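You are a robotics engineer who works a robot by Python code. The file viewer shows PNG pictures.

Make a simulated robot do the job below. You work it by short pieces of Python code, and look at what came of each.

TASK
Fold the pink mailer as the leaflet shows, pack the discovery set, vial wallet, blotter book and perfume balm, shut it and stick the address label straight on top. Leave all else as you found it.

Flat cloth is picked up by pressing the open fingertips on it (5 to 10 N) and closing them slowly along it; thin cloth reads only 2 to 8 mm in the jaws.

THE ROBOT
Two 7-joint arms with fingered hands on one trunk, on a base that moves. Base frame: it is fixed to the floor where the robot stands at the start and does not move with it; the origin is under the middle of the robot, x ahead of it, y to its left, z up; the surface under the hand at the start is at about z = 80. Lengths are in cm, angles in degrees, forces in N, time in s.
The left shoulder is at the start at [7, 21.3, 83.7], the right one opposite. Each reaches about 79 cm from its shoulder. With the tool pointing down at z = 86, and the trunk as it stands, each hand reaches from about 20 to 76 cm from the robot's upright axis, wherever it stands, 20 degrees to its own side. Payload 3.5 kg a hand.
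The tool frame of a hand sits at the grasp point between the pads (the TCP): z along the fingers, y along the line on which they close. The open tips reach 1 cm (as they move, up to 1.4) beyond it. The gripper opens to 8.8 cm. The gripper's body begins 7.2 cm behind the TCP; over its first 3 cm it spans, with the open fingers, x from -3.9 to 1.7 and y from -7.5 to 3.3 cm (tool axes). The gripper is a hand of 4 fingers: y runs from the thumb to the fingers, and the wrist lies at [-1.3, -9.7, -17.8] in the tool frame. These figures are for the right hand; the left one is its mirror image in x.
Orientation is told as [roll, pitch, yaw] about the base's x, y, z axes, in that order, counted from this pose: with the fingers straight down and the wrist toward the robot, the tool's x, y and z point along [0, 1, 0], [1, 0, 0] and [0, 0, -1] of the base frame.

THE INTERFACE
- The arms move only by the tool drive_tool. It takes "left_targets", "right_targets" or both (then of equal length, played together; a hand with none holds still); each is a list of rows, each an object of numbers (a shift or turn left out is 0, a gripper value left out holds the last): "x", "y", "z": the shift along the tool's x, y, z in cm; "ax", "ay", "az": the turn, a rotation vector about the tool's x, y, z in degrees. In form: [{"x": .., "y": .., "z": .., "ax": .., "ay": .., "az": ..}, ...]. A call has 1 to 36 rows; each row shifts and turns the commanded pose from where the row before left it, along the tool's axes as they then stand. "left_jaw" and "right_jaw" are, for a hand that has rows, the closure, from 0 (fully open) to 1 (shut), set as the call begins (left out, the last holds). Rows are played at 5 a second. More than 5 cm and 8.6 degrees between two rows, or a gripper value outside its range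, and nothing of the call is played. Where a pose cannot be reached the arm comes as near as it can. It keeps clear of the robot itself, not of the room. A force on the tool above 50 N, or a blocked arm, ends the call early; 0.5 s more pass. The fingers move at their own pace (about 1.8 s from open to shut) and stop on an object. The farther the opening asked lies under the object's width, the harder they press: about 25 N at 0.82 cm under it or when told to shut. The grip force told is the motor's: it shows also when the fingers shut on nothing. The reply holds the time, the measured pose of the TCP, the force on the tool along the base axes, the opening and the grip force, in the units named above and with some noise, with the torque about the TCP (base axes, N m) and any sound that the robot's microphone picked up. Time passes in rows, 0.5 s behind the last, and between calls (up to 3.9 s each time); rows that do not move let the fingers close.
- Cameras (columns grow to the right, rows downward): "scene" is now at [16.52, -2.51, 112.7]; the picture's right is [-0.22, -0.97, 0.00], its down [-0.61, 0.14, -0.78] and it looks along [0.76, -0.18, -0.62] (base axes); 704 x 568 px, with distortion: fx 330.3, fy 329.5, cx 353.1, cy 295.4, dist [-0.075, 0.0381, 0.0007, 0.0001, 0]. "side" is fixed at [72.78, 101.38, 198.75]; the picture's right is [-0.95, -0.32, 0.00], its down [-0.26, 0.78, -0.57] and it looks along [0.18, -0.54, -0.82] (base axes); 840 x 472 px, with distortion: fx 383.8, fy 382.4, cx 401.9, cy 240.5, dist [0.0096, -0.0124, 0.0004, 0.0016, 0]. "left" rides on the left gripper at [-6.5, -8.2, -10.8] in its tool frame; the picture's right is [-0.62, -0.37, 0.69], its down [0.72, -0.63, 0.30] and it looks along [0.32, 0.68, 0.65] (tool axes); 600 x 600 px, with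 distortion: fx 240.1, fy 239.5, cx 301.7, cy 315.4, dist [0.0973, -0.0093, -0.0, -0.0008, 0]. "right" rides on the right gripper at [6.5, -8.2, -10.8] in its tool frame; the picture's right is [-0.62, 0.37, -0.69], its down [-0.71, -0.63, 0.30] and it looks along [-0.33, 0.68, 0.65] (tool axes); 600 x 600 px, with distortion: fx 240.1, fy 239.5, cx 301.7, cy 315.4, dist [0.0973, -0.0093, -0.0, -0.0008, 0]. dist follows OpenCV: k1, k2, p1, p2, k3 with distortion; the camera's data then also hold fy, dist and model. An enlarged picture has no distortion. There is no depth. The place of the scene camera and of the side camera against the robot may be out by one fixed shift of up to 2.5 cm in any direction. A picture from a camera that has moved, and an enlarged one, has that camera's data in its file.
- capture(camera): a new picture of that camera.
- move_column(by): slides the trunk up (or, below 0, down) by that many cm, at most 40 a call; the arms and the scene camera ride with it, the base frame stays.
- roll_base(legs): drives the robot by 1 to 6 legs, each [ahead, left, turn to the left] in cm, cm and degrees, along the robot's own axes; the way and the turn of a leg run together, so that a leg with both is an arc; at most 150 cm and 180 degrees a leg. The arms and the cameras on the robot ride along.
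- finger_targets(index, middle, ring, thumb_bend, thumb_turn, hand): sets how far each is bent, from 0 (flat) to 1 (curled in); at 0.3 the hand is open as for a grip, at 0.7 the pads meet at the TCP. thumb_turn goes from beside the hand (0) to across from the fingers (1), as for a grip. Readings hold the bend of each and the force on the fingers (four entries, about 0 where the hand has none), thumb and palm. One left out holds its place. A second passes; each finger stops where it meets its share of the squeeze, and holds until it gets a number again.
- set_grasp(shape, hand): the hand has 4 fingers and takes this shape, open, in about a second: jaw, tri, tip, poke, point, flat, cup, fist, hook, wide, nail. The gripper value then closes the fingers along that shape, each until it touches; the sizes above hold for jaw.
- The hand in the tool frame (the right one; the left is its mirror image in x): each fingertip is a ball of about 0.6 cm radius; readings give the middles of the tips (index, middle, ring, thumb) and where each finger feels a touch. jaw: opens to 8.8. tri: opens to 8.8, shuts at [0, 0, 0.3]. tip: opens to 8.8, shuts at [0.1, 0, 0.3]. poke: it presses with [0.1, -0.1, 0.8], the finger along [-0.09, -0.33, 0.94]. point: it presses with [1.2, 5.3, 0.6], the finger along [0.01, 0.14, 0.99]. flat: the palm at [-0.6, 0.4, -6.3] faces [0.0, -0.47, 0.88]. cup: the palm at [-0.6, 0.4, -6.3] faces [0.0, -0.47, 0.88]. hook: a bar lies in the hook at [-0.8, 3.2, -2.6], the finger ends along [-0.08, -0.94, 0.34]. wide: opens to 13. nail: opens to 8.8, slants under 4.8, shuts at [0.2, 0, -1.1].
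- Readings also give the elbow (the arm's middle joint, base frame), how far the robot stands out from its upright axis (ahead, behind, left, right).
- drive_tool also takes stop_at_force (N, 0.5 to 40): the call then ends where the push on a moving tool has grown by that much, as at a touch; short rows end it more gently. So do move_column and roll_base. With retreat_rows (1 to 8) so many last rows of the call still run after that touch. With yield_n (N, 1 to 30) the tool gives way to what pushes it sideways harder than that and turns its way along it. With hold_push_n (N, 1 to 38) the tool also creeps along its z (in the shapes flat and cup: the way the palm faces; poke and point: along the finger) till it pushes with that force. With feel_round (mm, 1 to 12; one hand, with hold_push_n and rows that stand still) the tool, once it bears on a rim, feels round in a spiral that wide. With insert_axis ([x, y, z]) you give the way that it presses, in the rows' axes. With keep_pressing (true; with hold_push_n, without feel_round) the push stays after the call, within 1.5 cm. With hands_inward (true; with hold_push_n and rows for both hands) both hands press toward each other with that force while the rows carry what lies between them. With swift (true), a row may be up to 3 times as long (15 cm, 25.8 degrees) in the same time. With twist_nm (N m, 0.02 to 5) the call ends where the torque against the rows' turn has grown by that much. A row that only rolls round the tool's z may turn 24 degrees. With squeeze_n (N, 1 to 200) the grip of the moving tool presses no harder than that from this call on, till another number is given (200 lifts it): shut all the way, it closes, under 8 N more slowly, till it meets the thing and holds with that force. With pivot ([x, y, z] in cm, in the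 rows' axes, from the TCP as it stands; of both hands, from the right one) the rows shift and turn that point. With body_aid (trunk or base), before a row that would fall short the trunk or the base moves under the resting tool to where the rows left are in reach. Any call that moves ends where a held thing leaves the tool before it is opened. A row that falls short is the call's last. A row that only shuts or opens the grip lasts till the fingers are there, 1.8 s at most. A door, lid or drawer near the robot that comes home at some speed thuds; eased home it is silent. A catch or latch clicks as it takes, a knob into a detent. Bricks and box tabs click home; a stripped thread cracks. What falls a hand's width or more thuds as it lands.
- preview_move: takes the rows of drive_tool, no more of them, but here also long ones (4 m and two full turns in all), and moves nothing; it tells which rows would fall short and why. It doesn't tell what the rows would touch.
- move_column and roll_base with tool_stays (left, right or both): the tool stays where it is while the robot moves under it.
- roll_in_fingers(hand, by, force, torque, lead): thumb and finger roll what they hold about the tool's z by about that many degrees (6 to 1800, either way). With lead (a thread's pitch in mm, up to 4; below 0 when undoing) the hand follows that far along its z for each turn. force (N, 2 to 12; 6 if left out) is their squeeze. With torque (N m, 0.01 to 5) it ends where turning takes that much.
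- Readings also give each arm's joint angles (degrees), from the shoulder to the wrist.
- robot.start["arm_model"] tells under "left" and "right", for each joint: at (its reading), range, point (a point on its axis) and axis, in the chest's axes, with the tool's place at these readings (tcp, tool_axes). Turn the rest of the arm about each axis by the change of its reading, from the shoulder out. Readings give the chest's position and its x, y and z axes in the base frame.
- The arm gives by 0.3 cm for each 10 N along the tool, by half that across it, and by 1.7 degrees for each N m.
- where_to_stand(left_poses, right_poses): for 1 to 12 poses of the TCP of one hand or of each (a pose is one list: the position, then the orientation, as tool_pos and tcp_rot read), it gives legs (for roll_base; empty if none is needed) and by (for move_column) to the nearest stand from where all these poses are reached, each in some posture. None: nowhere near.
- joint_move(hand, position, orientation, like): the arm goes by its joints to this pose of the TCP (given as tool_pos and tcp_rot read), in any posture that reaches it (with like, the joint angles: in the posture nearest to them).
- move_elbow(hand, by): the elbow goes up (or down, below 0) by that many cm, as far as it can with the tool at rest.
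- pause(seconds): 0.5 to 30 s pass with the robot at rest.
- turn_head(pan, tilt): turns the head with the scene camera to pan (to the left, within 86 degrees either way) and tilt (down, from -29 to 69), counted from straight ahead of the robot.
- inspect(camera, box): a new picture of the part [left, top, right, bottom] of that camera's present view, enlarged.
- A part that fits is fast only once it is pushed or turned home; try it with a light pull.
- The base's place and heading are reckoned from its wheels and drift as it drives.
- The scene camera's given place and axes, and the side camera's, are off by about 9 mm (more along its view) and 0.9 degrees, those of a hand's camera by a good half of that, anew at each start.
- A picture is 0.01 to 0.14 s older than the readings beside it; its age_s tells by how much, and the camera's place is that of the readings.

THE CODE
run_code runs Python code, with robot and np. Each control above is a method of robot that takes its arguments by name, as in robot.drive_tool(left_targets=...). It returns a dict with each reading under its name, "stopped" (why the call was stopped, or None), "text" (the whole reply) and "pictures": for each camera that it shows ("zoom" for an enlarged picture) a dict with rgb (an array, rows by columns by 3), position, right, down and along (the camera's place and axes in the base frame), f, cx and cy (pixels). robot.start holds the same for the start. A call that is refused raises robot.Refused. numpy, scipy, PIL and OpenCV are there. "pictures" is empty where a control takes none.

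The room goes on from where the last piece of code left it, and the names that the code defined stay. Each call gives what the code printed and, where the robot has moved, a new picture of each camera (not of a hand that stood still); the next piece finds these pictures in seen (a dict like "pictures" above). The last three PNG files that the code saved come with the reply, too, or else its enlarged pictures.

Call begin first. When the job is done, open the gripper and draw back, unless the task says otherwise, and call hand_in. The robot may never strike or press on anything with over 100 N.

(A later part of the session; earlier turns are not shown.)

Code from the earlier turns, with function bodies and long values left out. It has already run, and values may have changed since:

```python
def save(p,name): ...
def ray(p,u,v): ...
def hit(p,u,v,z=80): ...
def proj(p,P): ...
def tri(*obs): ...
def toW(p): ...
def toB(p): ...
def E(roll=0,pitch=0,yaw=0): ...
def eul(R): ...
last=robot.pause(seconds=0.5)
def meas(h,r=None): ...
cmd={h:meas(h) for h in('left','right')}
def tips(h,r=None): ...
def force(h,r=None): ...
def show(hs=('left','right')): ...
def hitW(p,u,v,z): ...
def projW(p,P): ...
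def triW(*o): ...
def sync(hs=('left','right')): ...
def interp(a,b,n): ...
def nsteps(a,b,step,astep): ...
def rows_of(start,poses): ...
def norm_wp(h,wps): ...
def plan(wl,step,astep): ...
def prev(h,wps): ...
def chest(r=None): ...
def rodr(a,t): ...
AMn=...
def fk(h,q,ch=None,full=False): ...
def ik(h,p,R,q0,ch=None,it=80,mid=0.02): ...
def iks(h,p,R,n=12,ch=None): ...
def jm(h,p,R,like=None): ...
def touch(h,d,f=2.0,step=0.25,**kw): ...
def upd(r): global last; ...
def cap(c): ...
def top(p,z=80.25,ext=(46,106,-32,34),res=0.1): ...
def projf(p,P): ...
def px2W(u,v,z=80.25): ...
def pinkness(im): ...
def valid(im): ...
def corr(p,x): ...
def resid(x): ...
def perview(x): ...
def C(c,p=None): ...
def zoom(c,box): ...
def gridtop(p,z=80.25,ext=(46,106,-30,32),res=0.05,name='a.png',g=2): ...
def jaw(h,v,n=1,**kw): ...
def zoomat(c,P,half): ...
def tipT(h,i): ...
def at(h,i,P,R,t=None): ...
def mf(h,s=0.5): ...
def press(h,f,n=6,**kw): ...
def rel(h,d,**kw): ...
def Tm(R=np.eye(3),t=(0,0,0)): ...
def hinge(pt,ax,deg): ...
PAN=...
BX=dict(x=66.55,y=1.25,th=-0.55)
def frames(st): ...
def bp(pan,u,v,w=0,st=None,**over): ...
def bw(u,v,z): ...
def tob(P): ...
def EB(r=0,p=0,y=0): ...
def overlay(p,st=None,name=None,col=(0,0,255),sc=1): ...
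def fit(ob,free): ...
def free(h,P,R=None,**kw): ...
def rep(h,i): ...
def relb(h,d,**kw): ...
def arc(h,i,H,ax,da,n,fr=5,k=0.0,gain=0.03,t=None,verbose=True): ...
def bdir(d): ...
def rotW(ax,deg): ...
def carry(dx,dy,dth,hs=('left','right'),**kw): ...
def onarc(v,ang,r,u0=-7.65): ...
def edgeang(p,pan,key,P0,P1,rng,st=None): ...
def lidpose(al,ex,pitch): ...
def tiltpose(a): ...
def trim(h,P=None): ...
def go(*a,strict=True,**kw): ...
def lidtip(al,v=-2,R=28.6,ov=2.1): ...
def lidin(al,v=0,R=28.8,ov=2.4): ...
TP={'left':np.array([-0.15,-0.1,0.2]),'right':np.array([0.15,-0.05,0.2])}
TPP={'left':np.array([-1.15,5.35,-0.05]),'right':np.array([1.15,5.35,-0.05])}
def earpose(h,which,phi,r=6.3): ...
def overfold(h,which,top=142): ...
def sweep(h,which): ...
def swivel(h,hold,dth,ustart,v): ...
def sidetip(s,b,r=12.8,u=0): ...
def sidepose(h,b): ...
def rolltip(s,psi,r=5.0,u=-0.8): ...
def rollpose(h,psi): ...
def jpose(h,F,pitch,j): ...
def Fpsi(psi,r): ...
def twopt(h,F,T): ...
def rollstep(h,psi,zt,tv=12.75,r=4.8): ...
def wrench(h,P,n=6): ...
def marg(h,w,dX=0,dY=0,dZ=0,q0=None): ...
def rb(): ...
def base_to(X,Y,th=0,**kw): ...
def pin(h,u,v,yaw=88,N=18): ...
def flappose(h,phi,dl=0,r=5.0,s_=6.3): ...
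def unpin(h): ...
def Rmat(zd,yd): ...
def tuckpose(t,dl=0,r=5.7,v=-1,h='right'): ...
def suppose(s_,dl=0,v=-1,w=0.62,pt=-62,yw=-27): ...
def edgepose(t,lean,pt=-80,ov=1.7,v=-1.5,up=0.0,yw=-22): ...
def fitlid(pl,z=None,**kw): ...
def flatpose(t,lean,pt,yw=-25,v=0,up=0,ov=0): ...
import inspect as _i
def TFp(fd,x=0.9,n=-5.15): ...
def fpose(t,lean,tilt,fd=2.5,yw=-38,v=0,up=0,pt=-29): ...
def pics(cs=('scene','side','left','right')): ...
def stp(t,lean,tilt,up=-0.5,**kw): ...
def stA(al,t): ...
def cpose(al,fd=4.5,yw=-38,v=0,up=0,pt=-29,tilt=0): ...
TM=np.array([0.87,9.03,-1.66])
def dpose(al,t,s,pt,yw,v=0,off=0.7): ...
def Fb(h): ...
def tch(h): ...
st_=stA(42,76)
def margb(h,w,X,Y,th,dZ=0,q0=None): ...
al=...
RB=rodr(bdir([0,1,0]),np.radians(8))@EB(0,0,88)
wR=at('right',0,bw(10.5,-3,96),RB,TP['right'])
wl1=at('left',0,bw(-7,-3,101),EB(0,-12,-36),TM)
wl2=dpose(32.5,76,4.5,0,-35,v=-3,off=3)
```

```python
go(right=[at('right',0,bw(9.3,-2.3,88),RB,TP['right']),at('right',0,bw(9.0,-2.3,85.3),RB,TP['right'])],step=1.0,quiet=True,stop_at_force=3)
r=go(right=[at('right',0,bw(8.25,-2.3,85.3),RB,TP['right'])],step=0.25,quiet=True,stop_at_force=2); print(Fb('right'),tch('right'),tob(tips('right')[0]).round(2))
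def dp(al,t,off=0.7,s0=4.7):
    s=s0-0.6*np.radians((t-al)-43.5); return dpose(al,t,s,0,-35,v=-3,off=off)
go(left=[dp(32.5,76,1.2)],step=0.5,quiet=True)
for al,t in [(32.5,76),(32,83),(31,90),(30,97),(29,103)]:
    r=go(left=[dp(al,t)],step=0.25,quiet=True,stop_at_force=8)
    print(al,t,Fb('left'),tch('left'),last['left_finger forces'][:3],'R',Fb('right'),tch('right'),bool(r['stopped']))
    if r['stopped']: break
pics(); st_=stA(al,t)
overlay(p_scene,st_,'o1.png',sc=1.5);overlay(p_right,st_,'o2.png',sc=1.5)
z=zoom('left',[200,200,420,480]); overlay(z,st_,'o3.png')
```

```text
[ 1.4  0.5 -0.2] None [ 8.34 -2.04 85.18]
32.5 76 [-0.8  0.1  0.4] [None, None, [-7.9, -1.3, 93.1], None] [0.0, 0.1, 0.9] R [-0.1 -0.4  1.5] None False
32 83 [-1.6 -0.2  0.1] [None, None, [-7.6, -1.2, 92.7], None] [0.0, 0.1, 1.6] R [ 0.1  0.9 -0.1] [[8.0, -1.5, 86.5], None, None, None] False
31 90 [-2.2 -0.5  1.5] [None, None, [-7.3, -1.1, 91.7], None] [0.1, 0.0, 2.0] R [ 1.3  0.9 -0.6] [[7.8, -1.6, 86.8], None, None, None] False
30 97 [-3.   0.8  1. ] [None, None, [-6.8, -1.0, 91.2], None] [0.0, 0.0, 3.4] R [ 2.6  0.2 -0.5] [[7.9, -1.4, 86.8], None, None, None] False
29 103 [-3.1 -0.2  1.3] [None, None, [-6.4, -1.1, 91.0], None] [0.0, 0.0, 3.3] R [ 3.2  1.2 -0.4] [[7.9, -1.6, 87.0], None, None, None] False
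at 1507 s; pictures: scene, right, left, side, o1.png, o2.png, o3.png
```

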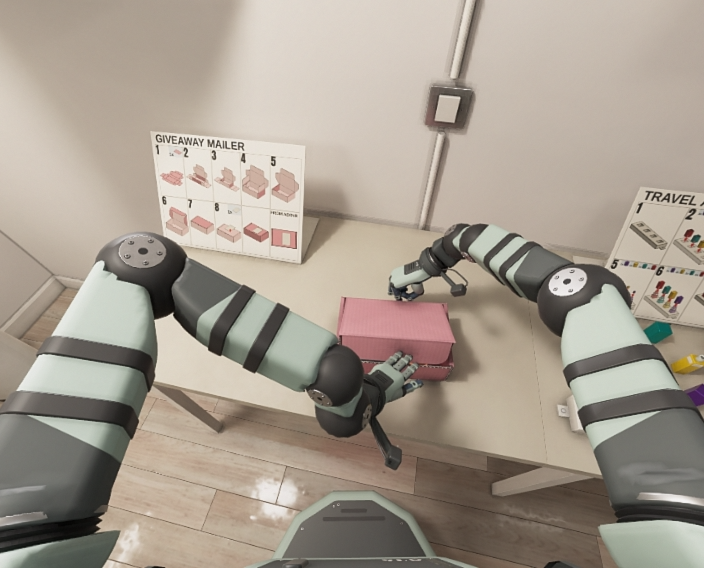

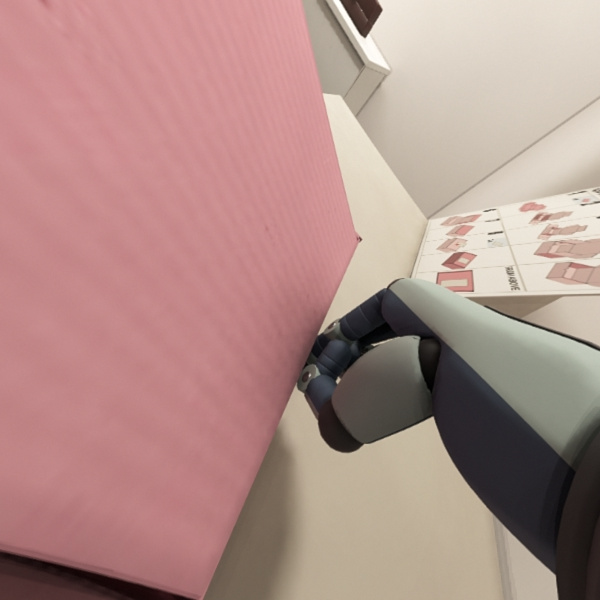

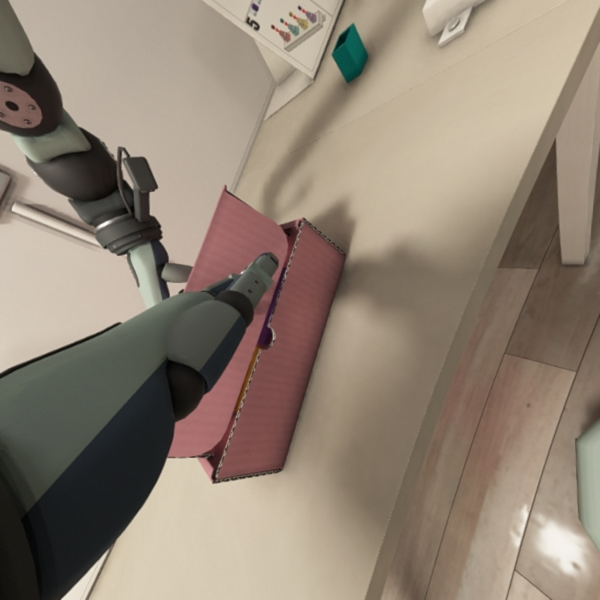

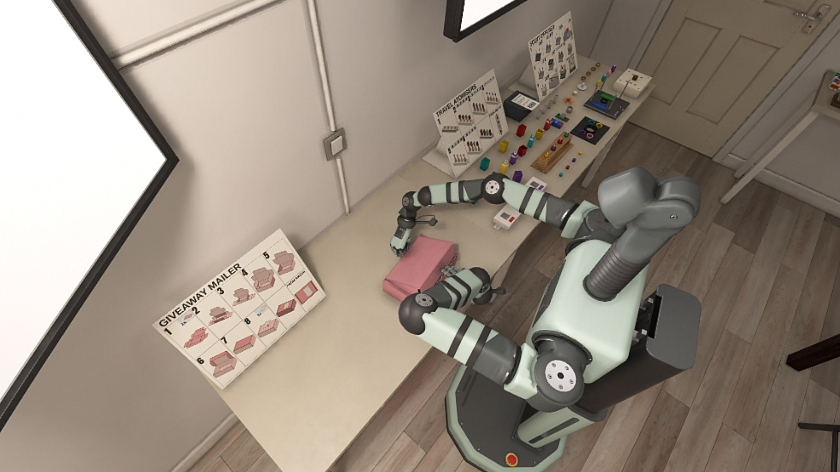

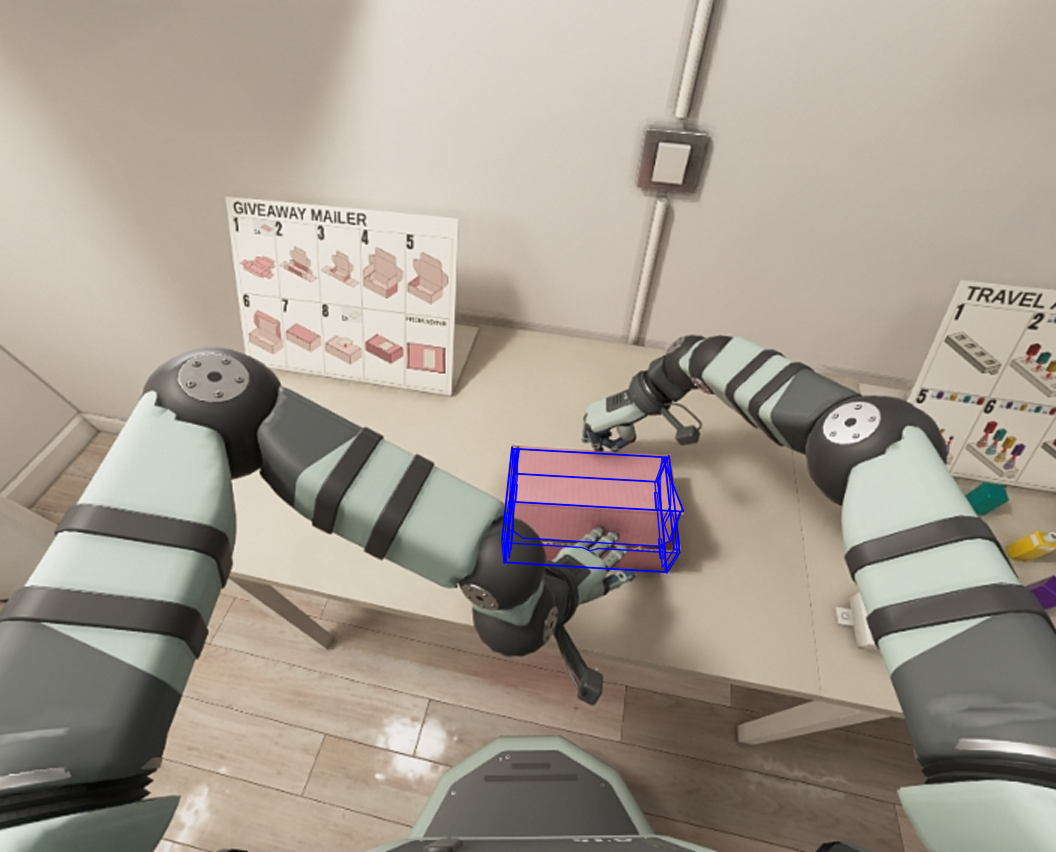

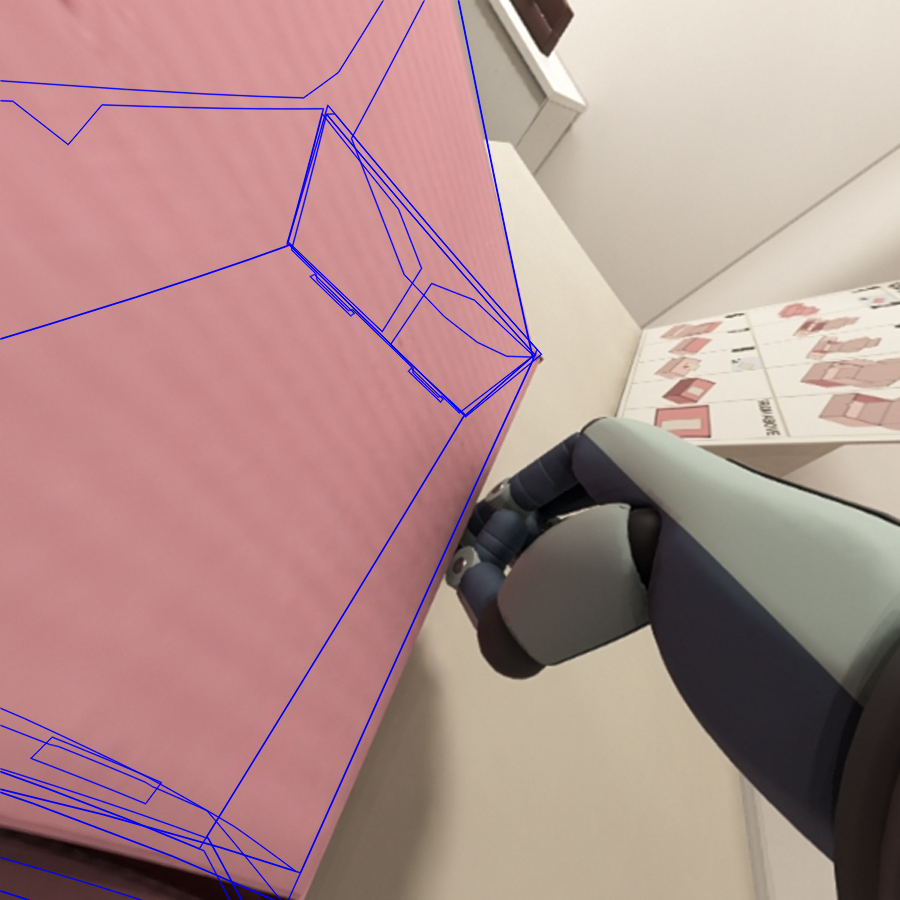

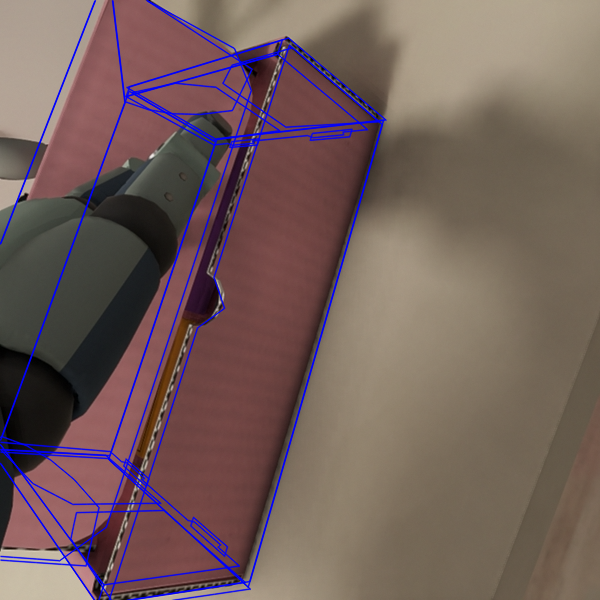

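```python
z1=zoom('left',[205,170,365,330]); save(z1,'o1.png')
z2=zoom('left',[150,360,310,520]); save(z2,'o2.png')
z3=zoom('scene',[325,280,475,400]); save(z3,'o3.png')
print(PAN['front'][3],PAN['tuck'][3],PAN['lid'][3],PAN['dustL'][3])
```

```text
[(-7.65, -11.55), (-14.95, -11.55), (-14.95, -1.05), (-13.95, 0), (-14.95, 1.05), (-14.95, 11.55), (-7.65, 11.55)] [(29.85, -10.3), (35.3, -10.3), (36.55, -9), (36.55, 9), (35.3, 10.3), (29.85, 10.3)] [(15.0, -10.75), (29.85, -10.75), (29.85, 10.75), (15.0, 10.75)] [(15.15, 10.75), (15.5, 12.3), (16.7, 13.9), (18.6, 15.5), (21.3, 17.1), (27, 17.1), (29.2, 10.75)]
at 1507 s; pictures: o1.png, o2.png, o3.png
```

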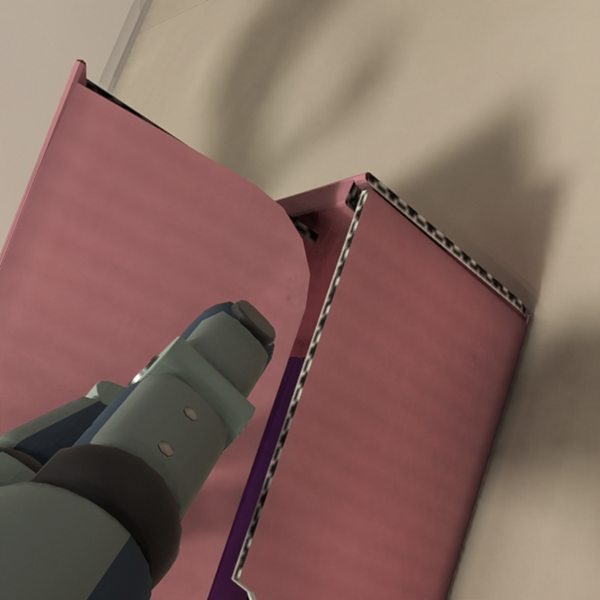

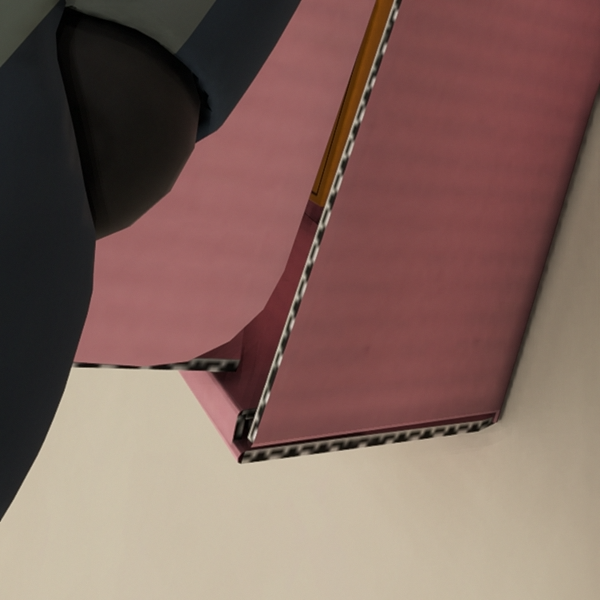

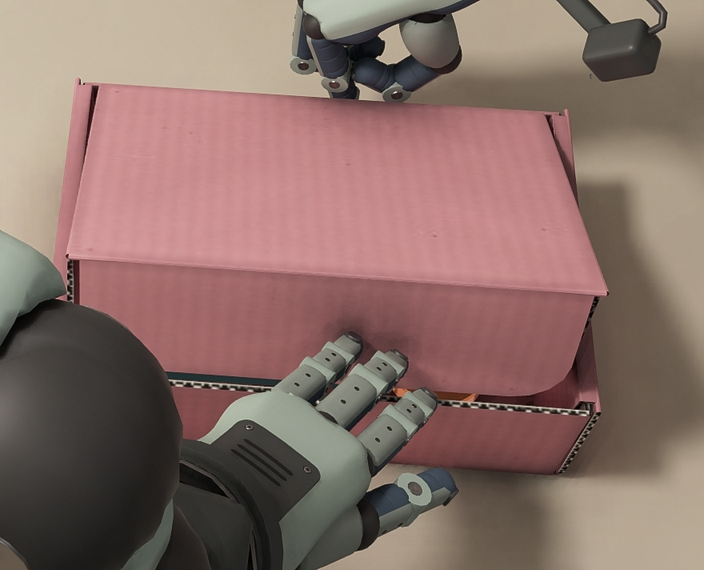

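```python
for al,t in [(29,107),(27,107),(25,107),(23,106),(21,105)]:
    r=go(left=[dp(al,t)],step=0.2,quiet=True,stop_at_force=6)
    print(al,t,Fb('left'),tch('left'),last['left_finger forces'][:3],'R',Fb('right'),tch('right'),bool(r['stopped']))
    if r['stopped']: break
z1=zoom('left',[130,200,430,500]); save(z1,'o1.png')
z3=zoom('scene',[325,280,475,400]); save(z3,'o3.png')
```

```text
29 107 [-4.3  0.6  2.1] [None, None, [-6.3, -1.1, 90.9], None] [0.0, 0.0, 4.5] R [ 3.2  1.3 -1.2] [[8.0, -1.5, 86.9], None, None, None] False
27 107 [-3.3 -0.5  1.7] [None, None, [-6.2, -1.2, 90.5], None] [0.0, 0.1, 3.4] R [ 2.5 -0.5 -0.7] [[8.0, -1.5, 86.9], None, None, None] False
25 107 [-2.   0.4  1.3] [None, None, [-6.4, -1.1, 89.9], None] [0.0, 0.0, 3.1] R [ 3.4  0.8 -0.2] [[8.1, -1.7, 86.8], None, None, None] False
23 106 [-3.6  0.2  0.8] [None, None, [-6.7, -1.1, 89.3], None] [0.0, 0.0, 3.8] R [ 2.7 -1.   0.7] [[7.9, -1.6, 87.1], None, None, None] False
21 105 [-4.1  1.7  1.5] [None, None, [-6.5, -0.9, 89.0], None] [0.1, 0.0, 3.8] R [ 3.1 -1.6  0.4] [[7.9, -1.5, 87.1], None, None, None] False
at 1512 s; pictures: scene, left, side, o1.png, o3.png
```

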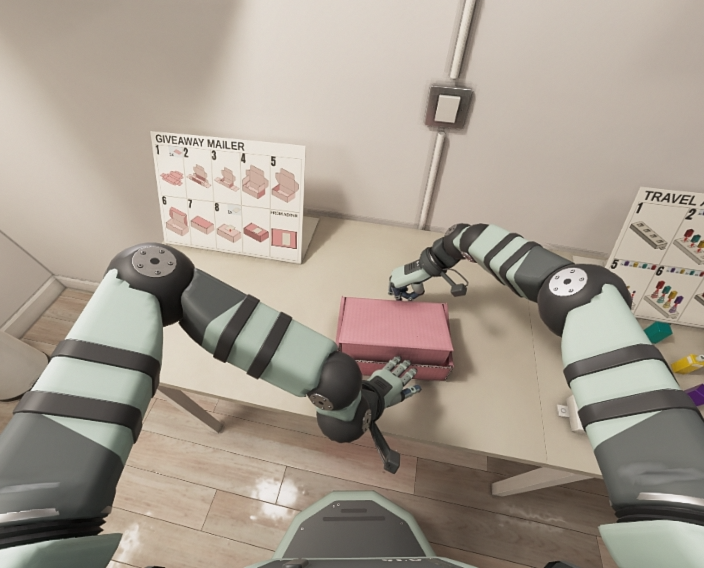

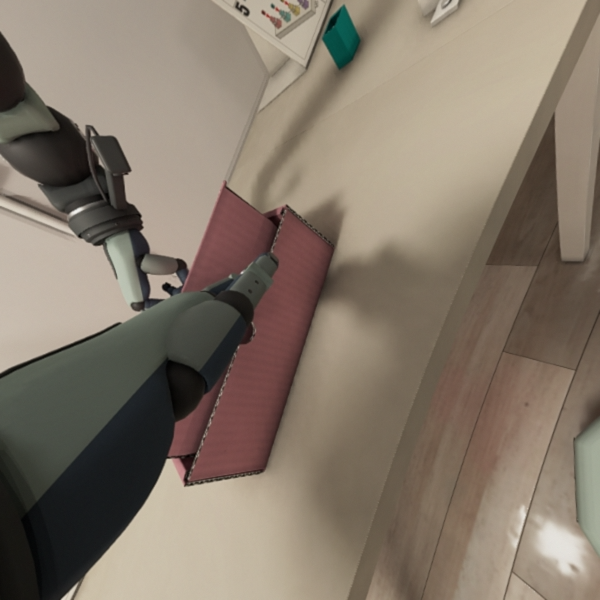

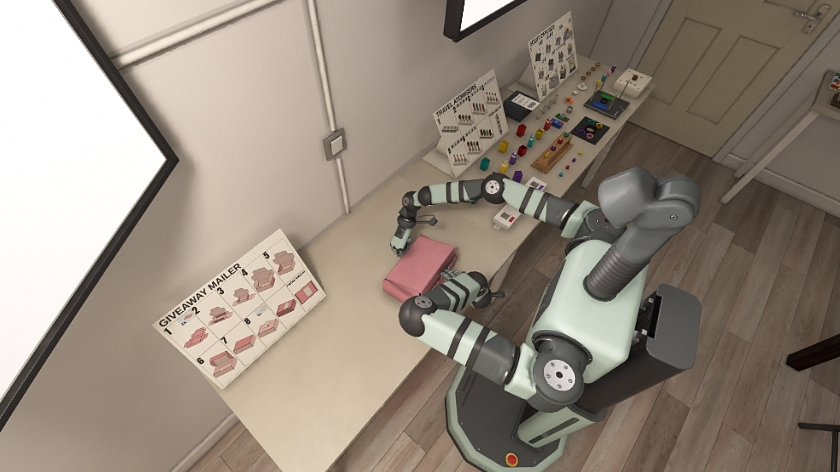

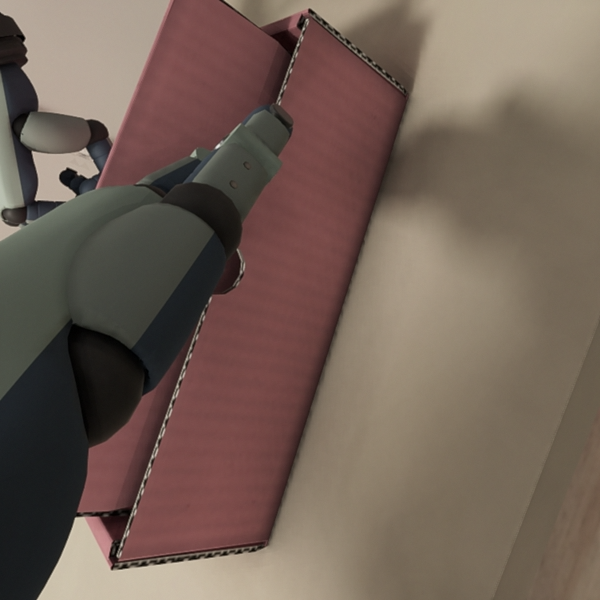

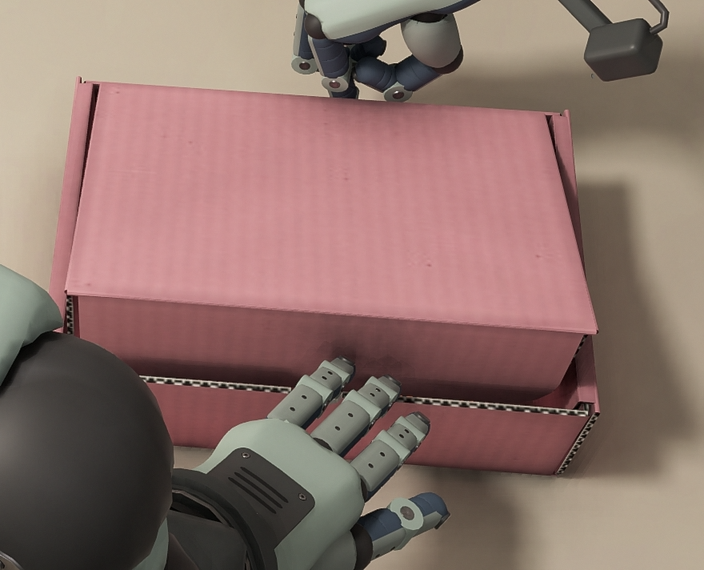

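```python
r=go(left=[dp(19.5,104)],step=0.2,quiet=True,stop_at_force=4); print(Fb('left'),tch('left'))
relb('left',[-1.0,0,0.1],step=0.2,quiet=True); print(Fb('left'),tch('left'))
relb('left',[-2,0,1.5],step=0.7,quiet=True)
z1=zoom('left',[130,200,430,500]); save(z1,'o1.png')
z3=zoom('scene',[325,280,475,400]); save(z3,'o3.png')
```

```text
[-1.7 -0.1  0.5] [None, None, [-6.6, -1.2, 88.6], None]
[-0.6  0.6  0.1] None
at 1516 s; pictures: scene, left, side, o1.png, o3.png
```

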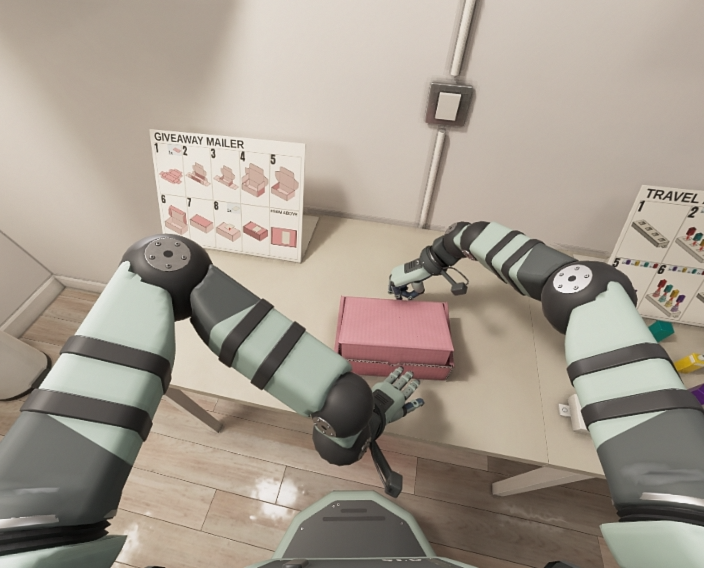

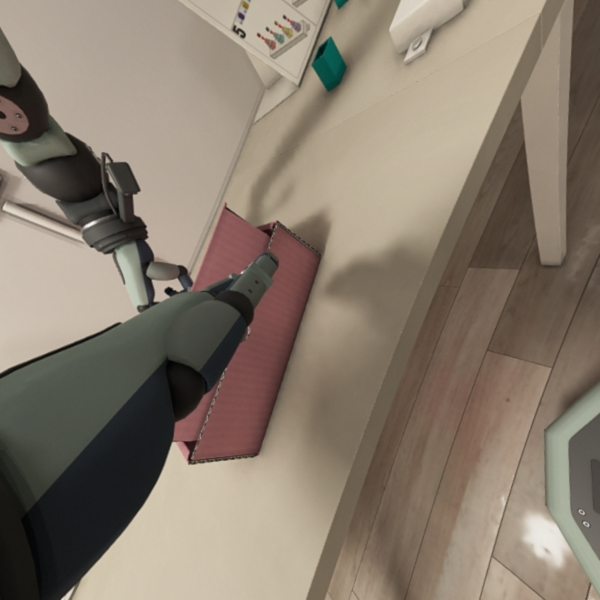

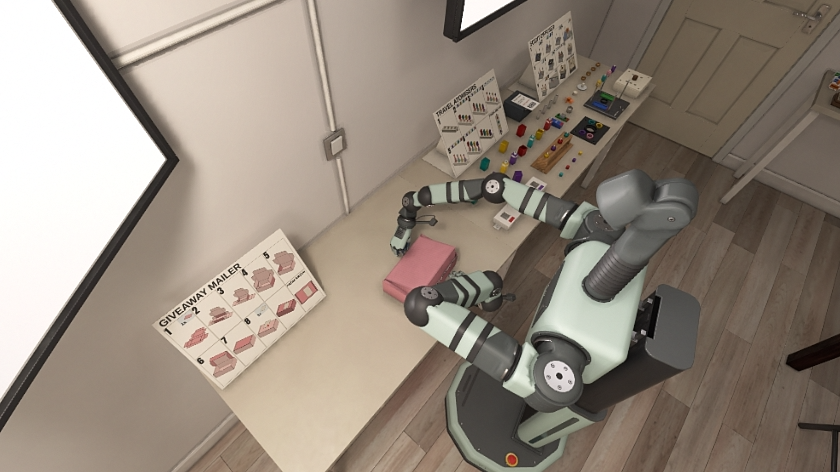

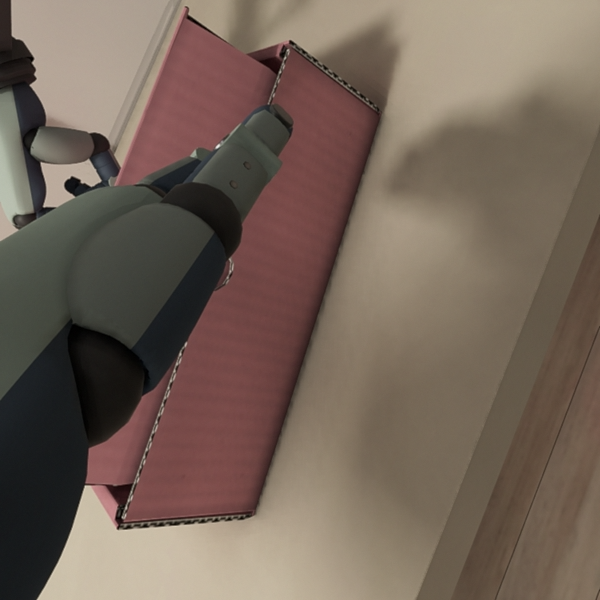

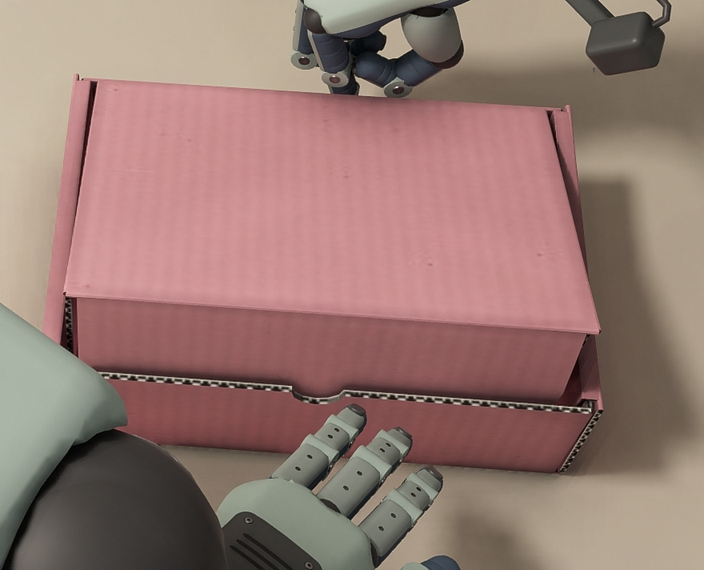

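```python
BX['x']+=0.25
go(right=[cmd['right'][0]+bdir([1.2,0,0.3]),cmd['right'][0]+bdir([1.2,0,10]),cmd['right'][0]+bdir([-6,-18,12])],step=1.5,quiet=True)
def lp(al,off=0.7,s=12.8,v=-1,pt=8):
    P=bp('lid',15+s,v,-off,st=stA(al,95)); return at('left',0,P,EB(0,pt,-35),TM)
wa=at('left',0,bw(-8.5,-2,96),EB(0,4,-35),TM); print(marg('left',wa),marg('left',lp(19,2.5)),marg('left',lp(0)))
go(left=[wa,lp(19,2.5),lp(19,1.2)],step=1.0,quiet=True)
for al in [16,12,8,4,1,0]:
    r=go(left=[lp(al)],step=0.25,quiet=True,stop_at_force=7)
    print(al,Fb('left'),tch('left'),last['left_finger forces'][:3],bool(r['stopped']), [l for l in r['text'].split('\n') if 'sound' in l.lower() or 'click' in l.lower()])
    if r['stopped']: break
z1=zoom('left',[130,200,430,500]); save(z1,'o1.png')
z3=zoom('scene',[325,280,475,400]); save(z3,'o3.png')
```

```text
e 0.00 m 15 d 30.0 q [115.   3.  64. 129.  51.  27.  -9.] elb [ 44.  27. 133.] e 0.00 m 26 d 34.7 q [112.   7.  62. 118.  47.  19. -23.] elb [ 45.  29. 131.] e 0.00 m 28 d 35.4 q [101.   6.  59. 116.  46.  29. -27.] elb [ 46.  29. 126.]
16 [ 0.7 -0.4  0.7] [[-6.6, -2.2, 91.8], [-4.9, -1.3, 91.3], None, None] [0.7, 0.8, 0.1] False []
12 [ 0.6 -0.   1.3] [None, [-5.3, -1.0, 90.4], None, None] [0.1, 1.3, 0.0] False []
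8 [ 0.1 -0.3  1.5] [None, [-5.3, -1.1, 89.7], None, None] [0.0, 1.1, 0.0] False []
4 [0.8 0.8 1.1] [None, [-5.7, -0.8, 88.6], None, None] [0.0, 1.1, 0.0] False []
1 [-0.9 -0.4  1.4] [None, [-5.5, -1.1, 88.1], None, None] [0.1, 1.1, 0.1] False []
0 [-0.8 -0.2  0.2] [None, [-5.7, -1.2, 88.0], None, None] [0.1, 1.1, 0.0] False []
at 1532 s; pictures: scene, right, left, side, o1.png, o3.png
```

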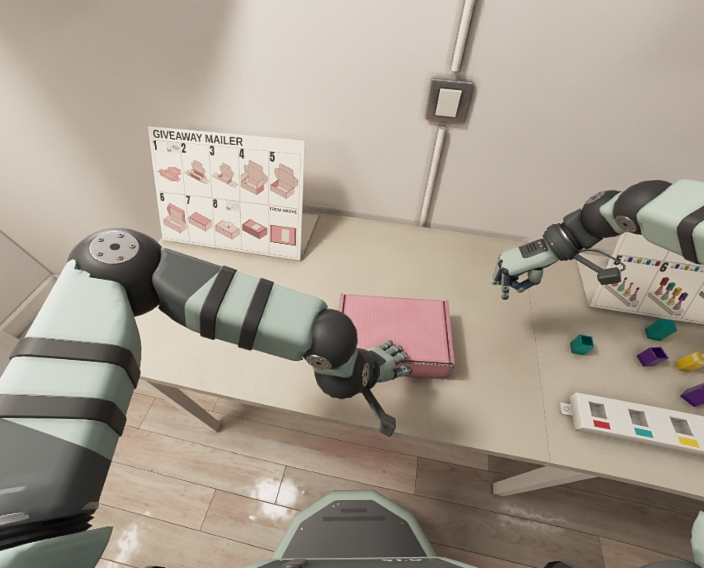

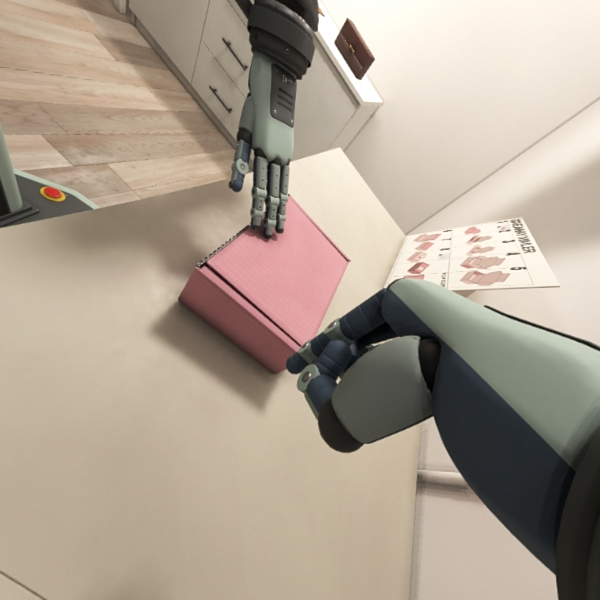

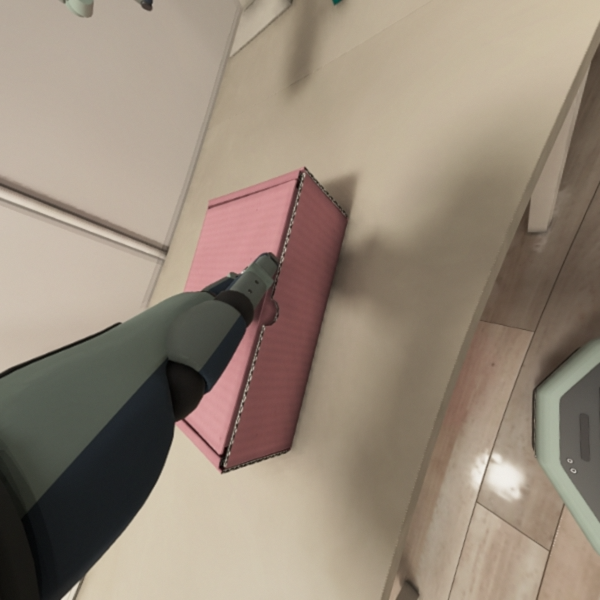

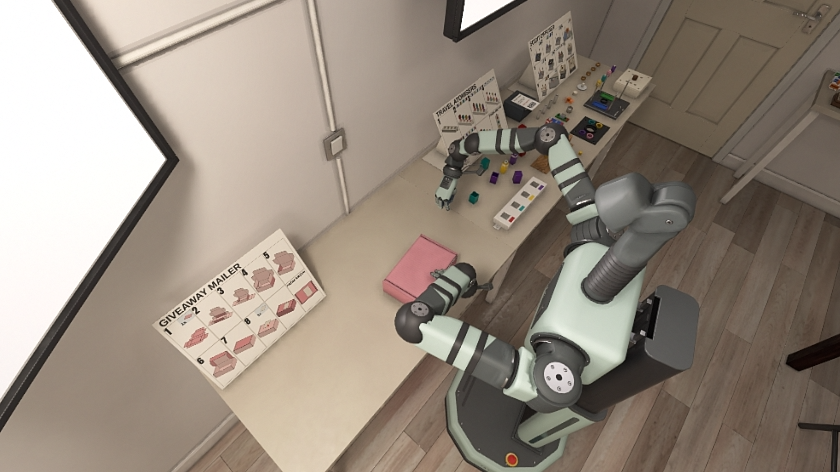

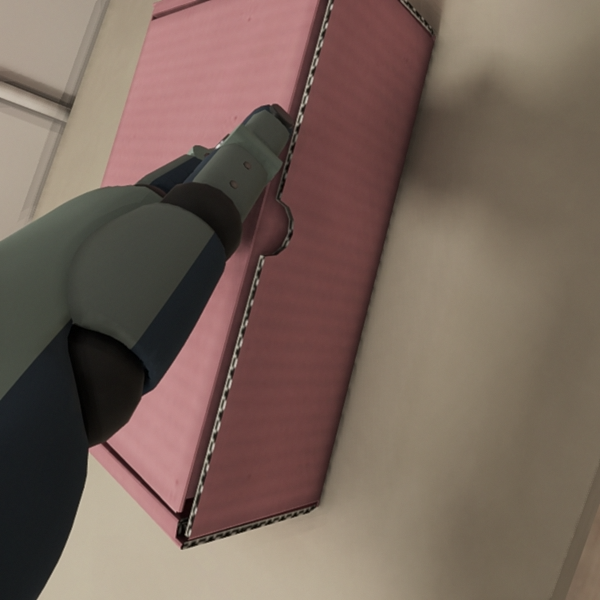

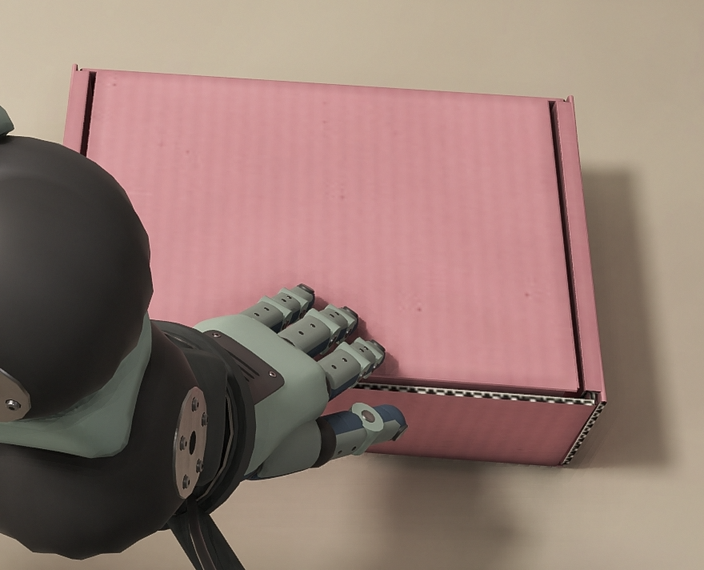

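```python
r=touch('left',[0,0,-1.4],f=2.5,step=0.15,quiet=True); print(r['text'][:600]); print(Fb('left'),tch('left'),last['left_finger forces'][:3])
upd(robot.pause(seconds=1.5)); print(Fb('left'),tch('left'),last['left_finger forces'][:3])
z1=zoom('left',[130,160,430,460]); save(z1,'o1.png')
rel('left',[0,0,1.5],step=0.2,quiet=True); rel('left',[0,0,2],step=0.7,quiet=True)
upd(robot.pause(seconds=2))
z2=zoom('left',[130,200,430,500]); save(z2,'o2.png')
z3=zoom('right',[160,170,360,370]); save(z3,'o3.png')
```

```text
STOPPED: stopped in row 8 (left hand): the force on the tool changed by as much as was asked; the c
time: 1533.6
left_tool_pos: [75.32, 43.44, 87.27]
left_tcp_rot: [0.3, 7.5, -50.0]
left_ft_force: [0.0, 0.6, 1.9]
left_ft_torque: [-0.12, -0.11, -0.03]
left_opening: 0.0
left_grasp_force: 0.0
left_shape: flat
left_bend: [0.0, 0.0, 0.0, 0.32, 0.0]
left_finger forces: [0.1, 1.4, 0.0, 0.0, 0.0, 0.1]
left_fingertips: [[-1.02, 8.12, -2.11], [0.86, 8.9, -1.73], [2.77, 8.33, -2.24], [-3.4, 4.84, -3.95]]
left_touch: [-, [0.91, 8.96, -1.18], -, -]
left_joint angles: [94.6, 9.6, 67.7, 116.6, 55.0, 32.1, -29.3]
left_elbow: [79.48, 71.04, 121.27]
right_tool_pos: [84.49, 16.57, 97.6]
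right_tcp_rot: [7.7, 0.
[-0.2  0.6  1.9] [None, [-5.6, -1.1, 87.3], None, None] [0.1, 1.4, 0.0]
[-0.1  0.1  2.4] [None, [-5.6, -1.1, 87.3], None, None] [0.0, 2.3, 0.0]
at 1540 s; pictures: scene, left, side, o1.png, o2.png, o3.png
```

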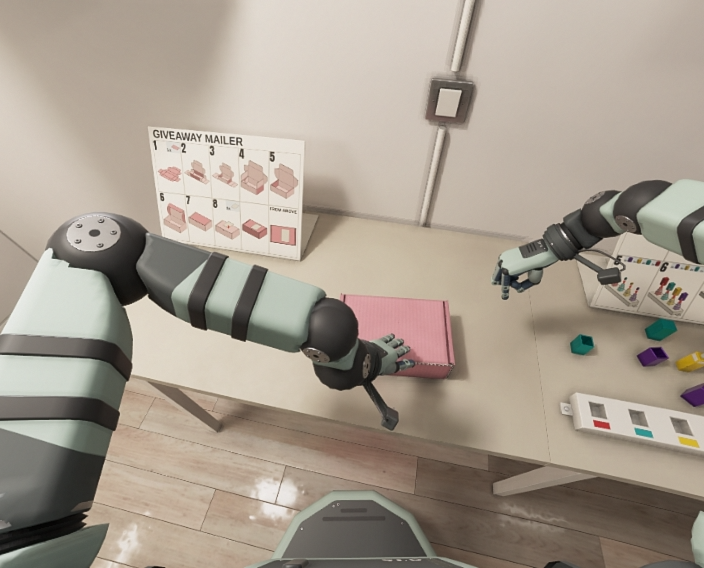

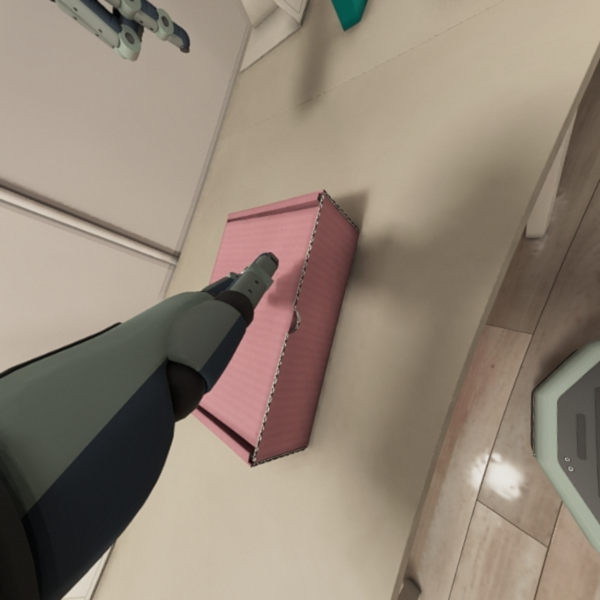

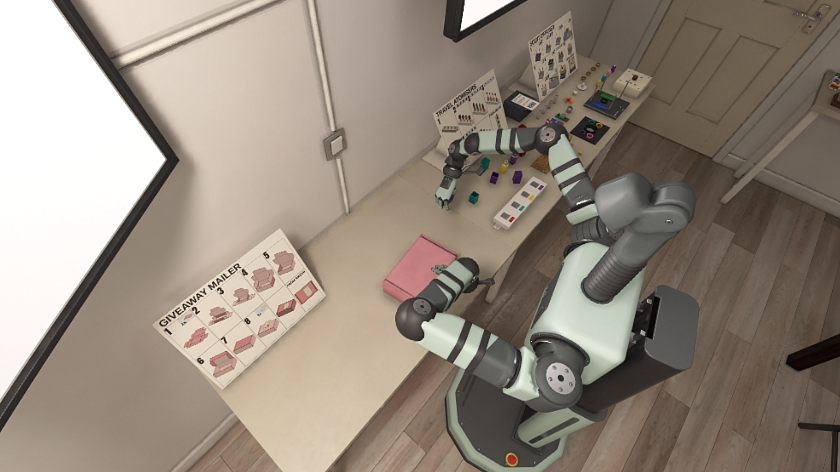

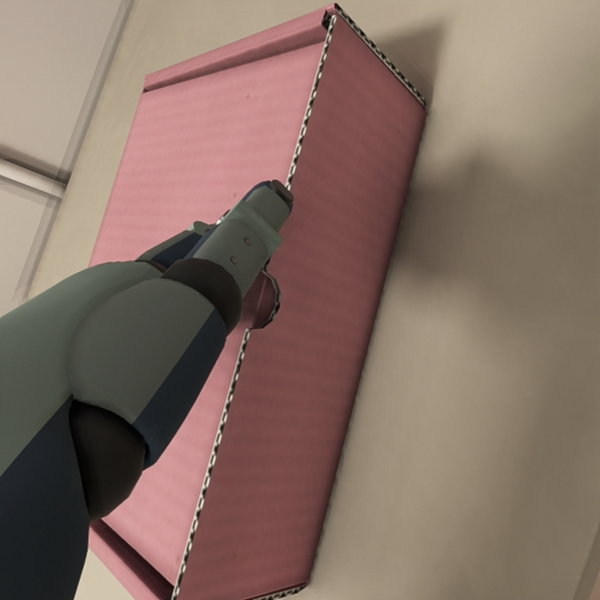

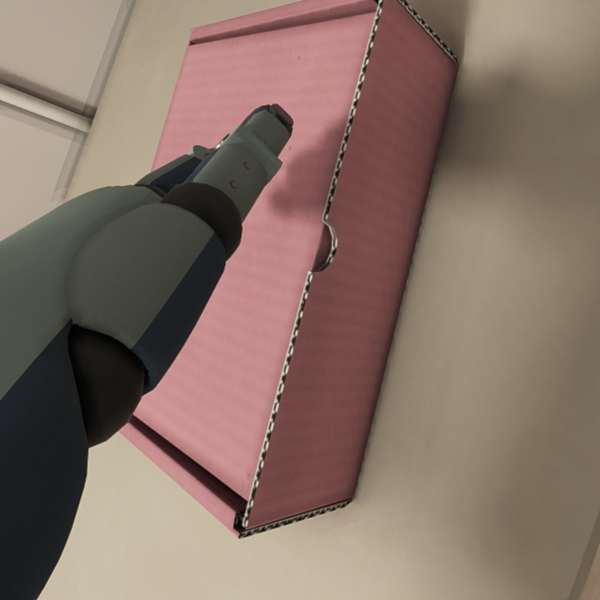

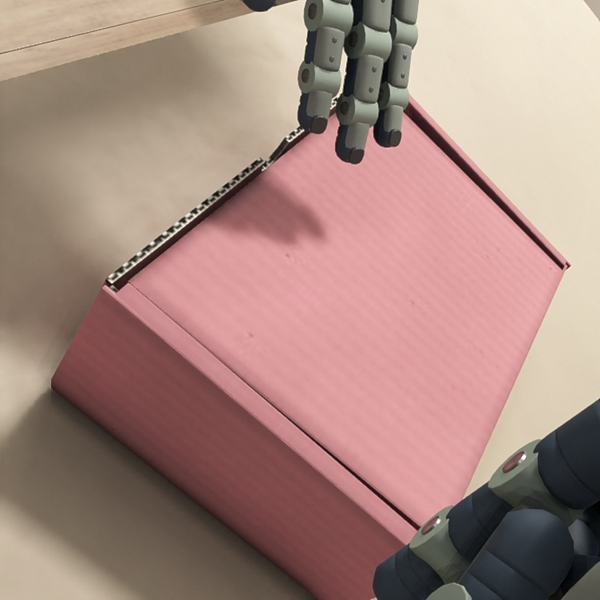

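```python
BX.update(lid=180+1-BX['back'],tuck=88,dustL=90,dustR=90)
go(left=[cmd['left'][0]+[0,4,8],(np.array([54,28,104]),E(0,0,-20))],right=[cmd['right'][0]+[-3,0,5],(np.array([58,-18,106]),E(0,0,40))],step=2.5,astep=5,quiet=True)
base_to(14,-1,0)
upd(robot.turn_head(pan=-50,tilt=30))
show(); pics(('scene','side'))
save(p_scene,'o1.png'); z=zoom('side',[470,50,610,160]); save(z,'o2.png')
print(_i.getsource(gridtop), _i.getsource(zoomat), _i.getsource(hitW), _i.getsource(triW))
```

```text
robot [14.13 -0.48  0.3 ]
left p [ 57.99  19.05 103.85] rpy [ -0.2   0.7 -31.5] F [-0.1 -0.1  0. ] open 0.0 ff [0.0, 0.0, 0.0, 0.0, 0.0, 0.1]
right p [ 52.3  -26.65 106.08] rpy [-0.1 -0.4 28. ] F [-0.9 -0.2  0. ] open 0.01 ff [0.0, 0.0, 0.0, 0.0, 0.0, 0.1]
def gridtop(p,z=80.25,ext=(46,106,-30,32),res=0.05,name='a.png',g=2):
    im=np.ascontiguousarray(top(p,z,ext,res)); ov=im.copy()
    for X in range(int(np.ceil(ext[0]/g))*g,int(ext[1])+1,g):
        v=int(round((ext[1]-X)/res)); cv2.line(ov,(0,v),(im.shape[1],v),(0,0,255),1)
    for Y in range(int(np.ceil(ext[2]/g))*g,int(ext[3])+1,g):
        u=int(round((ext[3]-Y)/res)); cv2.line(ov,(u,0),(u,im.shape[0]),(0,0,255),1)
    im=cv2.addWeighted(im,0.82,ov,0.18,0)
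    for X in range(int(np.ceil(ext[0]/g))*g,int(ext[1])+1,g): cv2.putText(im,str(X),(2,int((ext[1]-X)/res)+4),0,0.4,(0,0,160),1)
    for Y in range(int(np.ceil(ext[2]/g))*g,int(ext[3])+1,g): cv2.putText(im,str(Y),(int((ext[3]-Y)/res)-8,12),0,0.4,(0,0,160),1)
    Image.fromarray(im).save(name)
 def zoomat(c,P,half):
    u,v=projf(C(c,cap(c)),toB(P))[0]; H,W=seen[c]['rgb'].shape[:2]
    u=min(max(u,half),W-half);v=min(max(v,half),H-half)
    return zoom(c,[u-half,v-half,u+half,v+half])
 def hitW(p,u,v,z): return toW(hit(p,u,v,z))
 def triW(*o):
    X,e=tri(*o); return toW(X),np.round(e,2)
at 1547 s; pictures: scene, right, left, side, o1.png, o2.png
```

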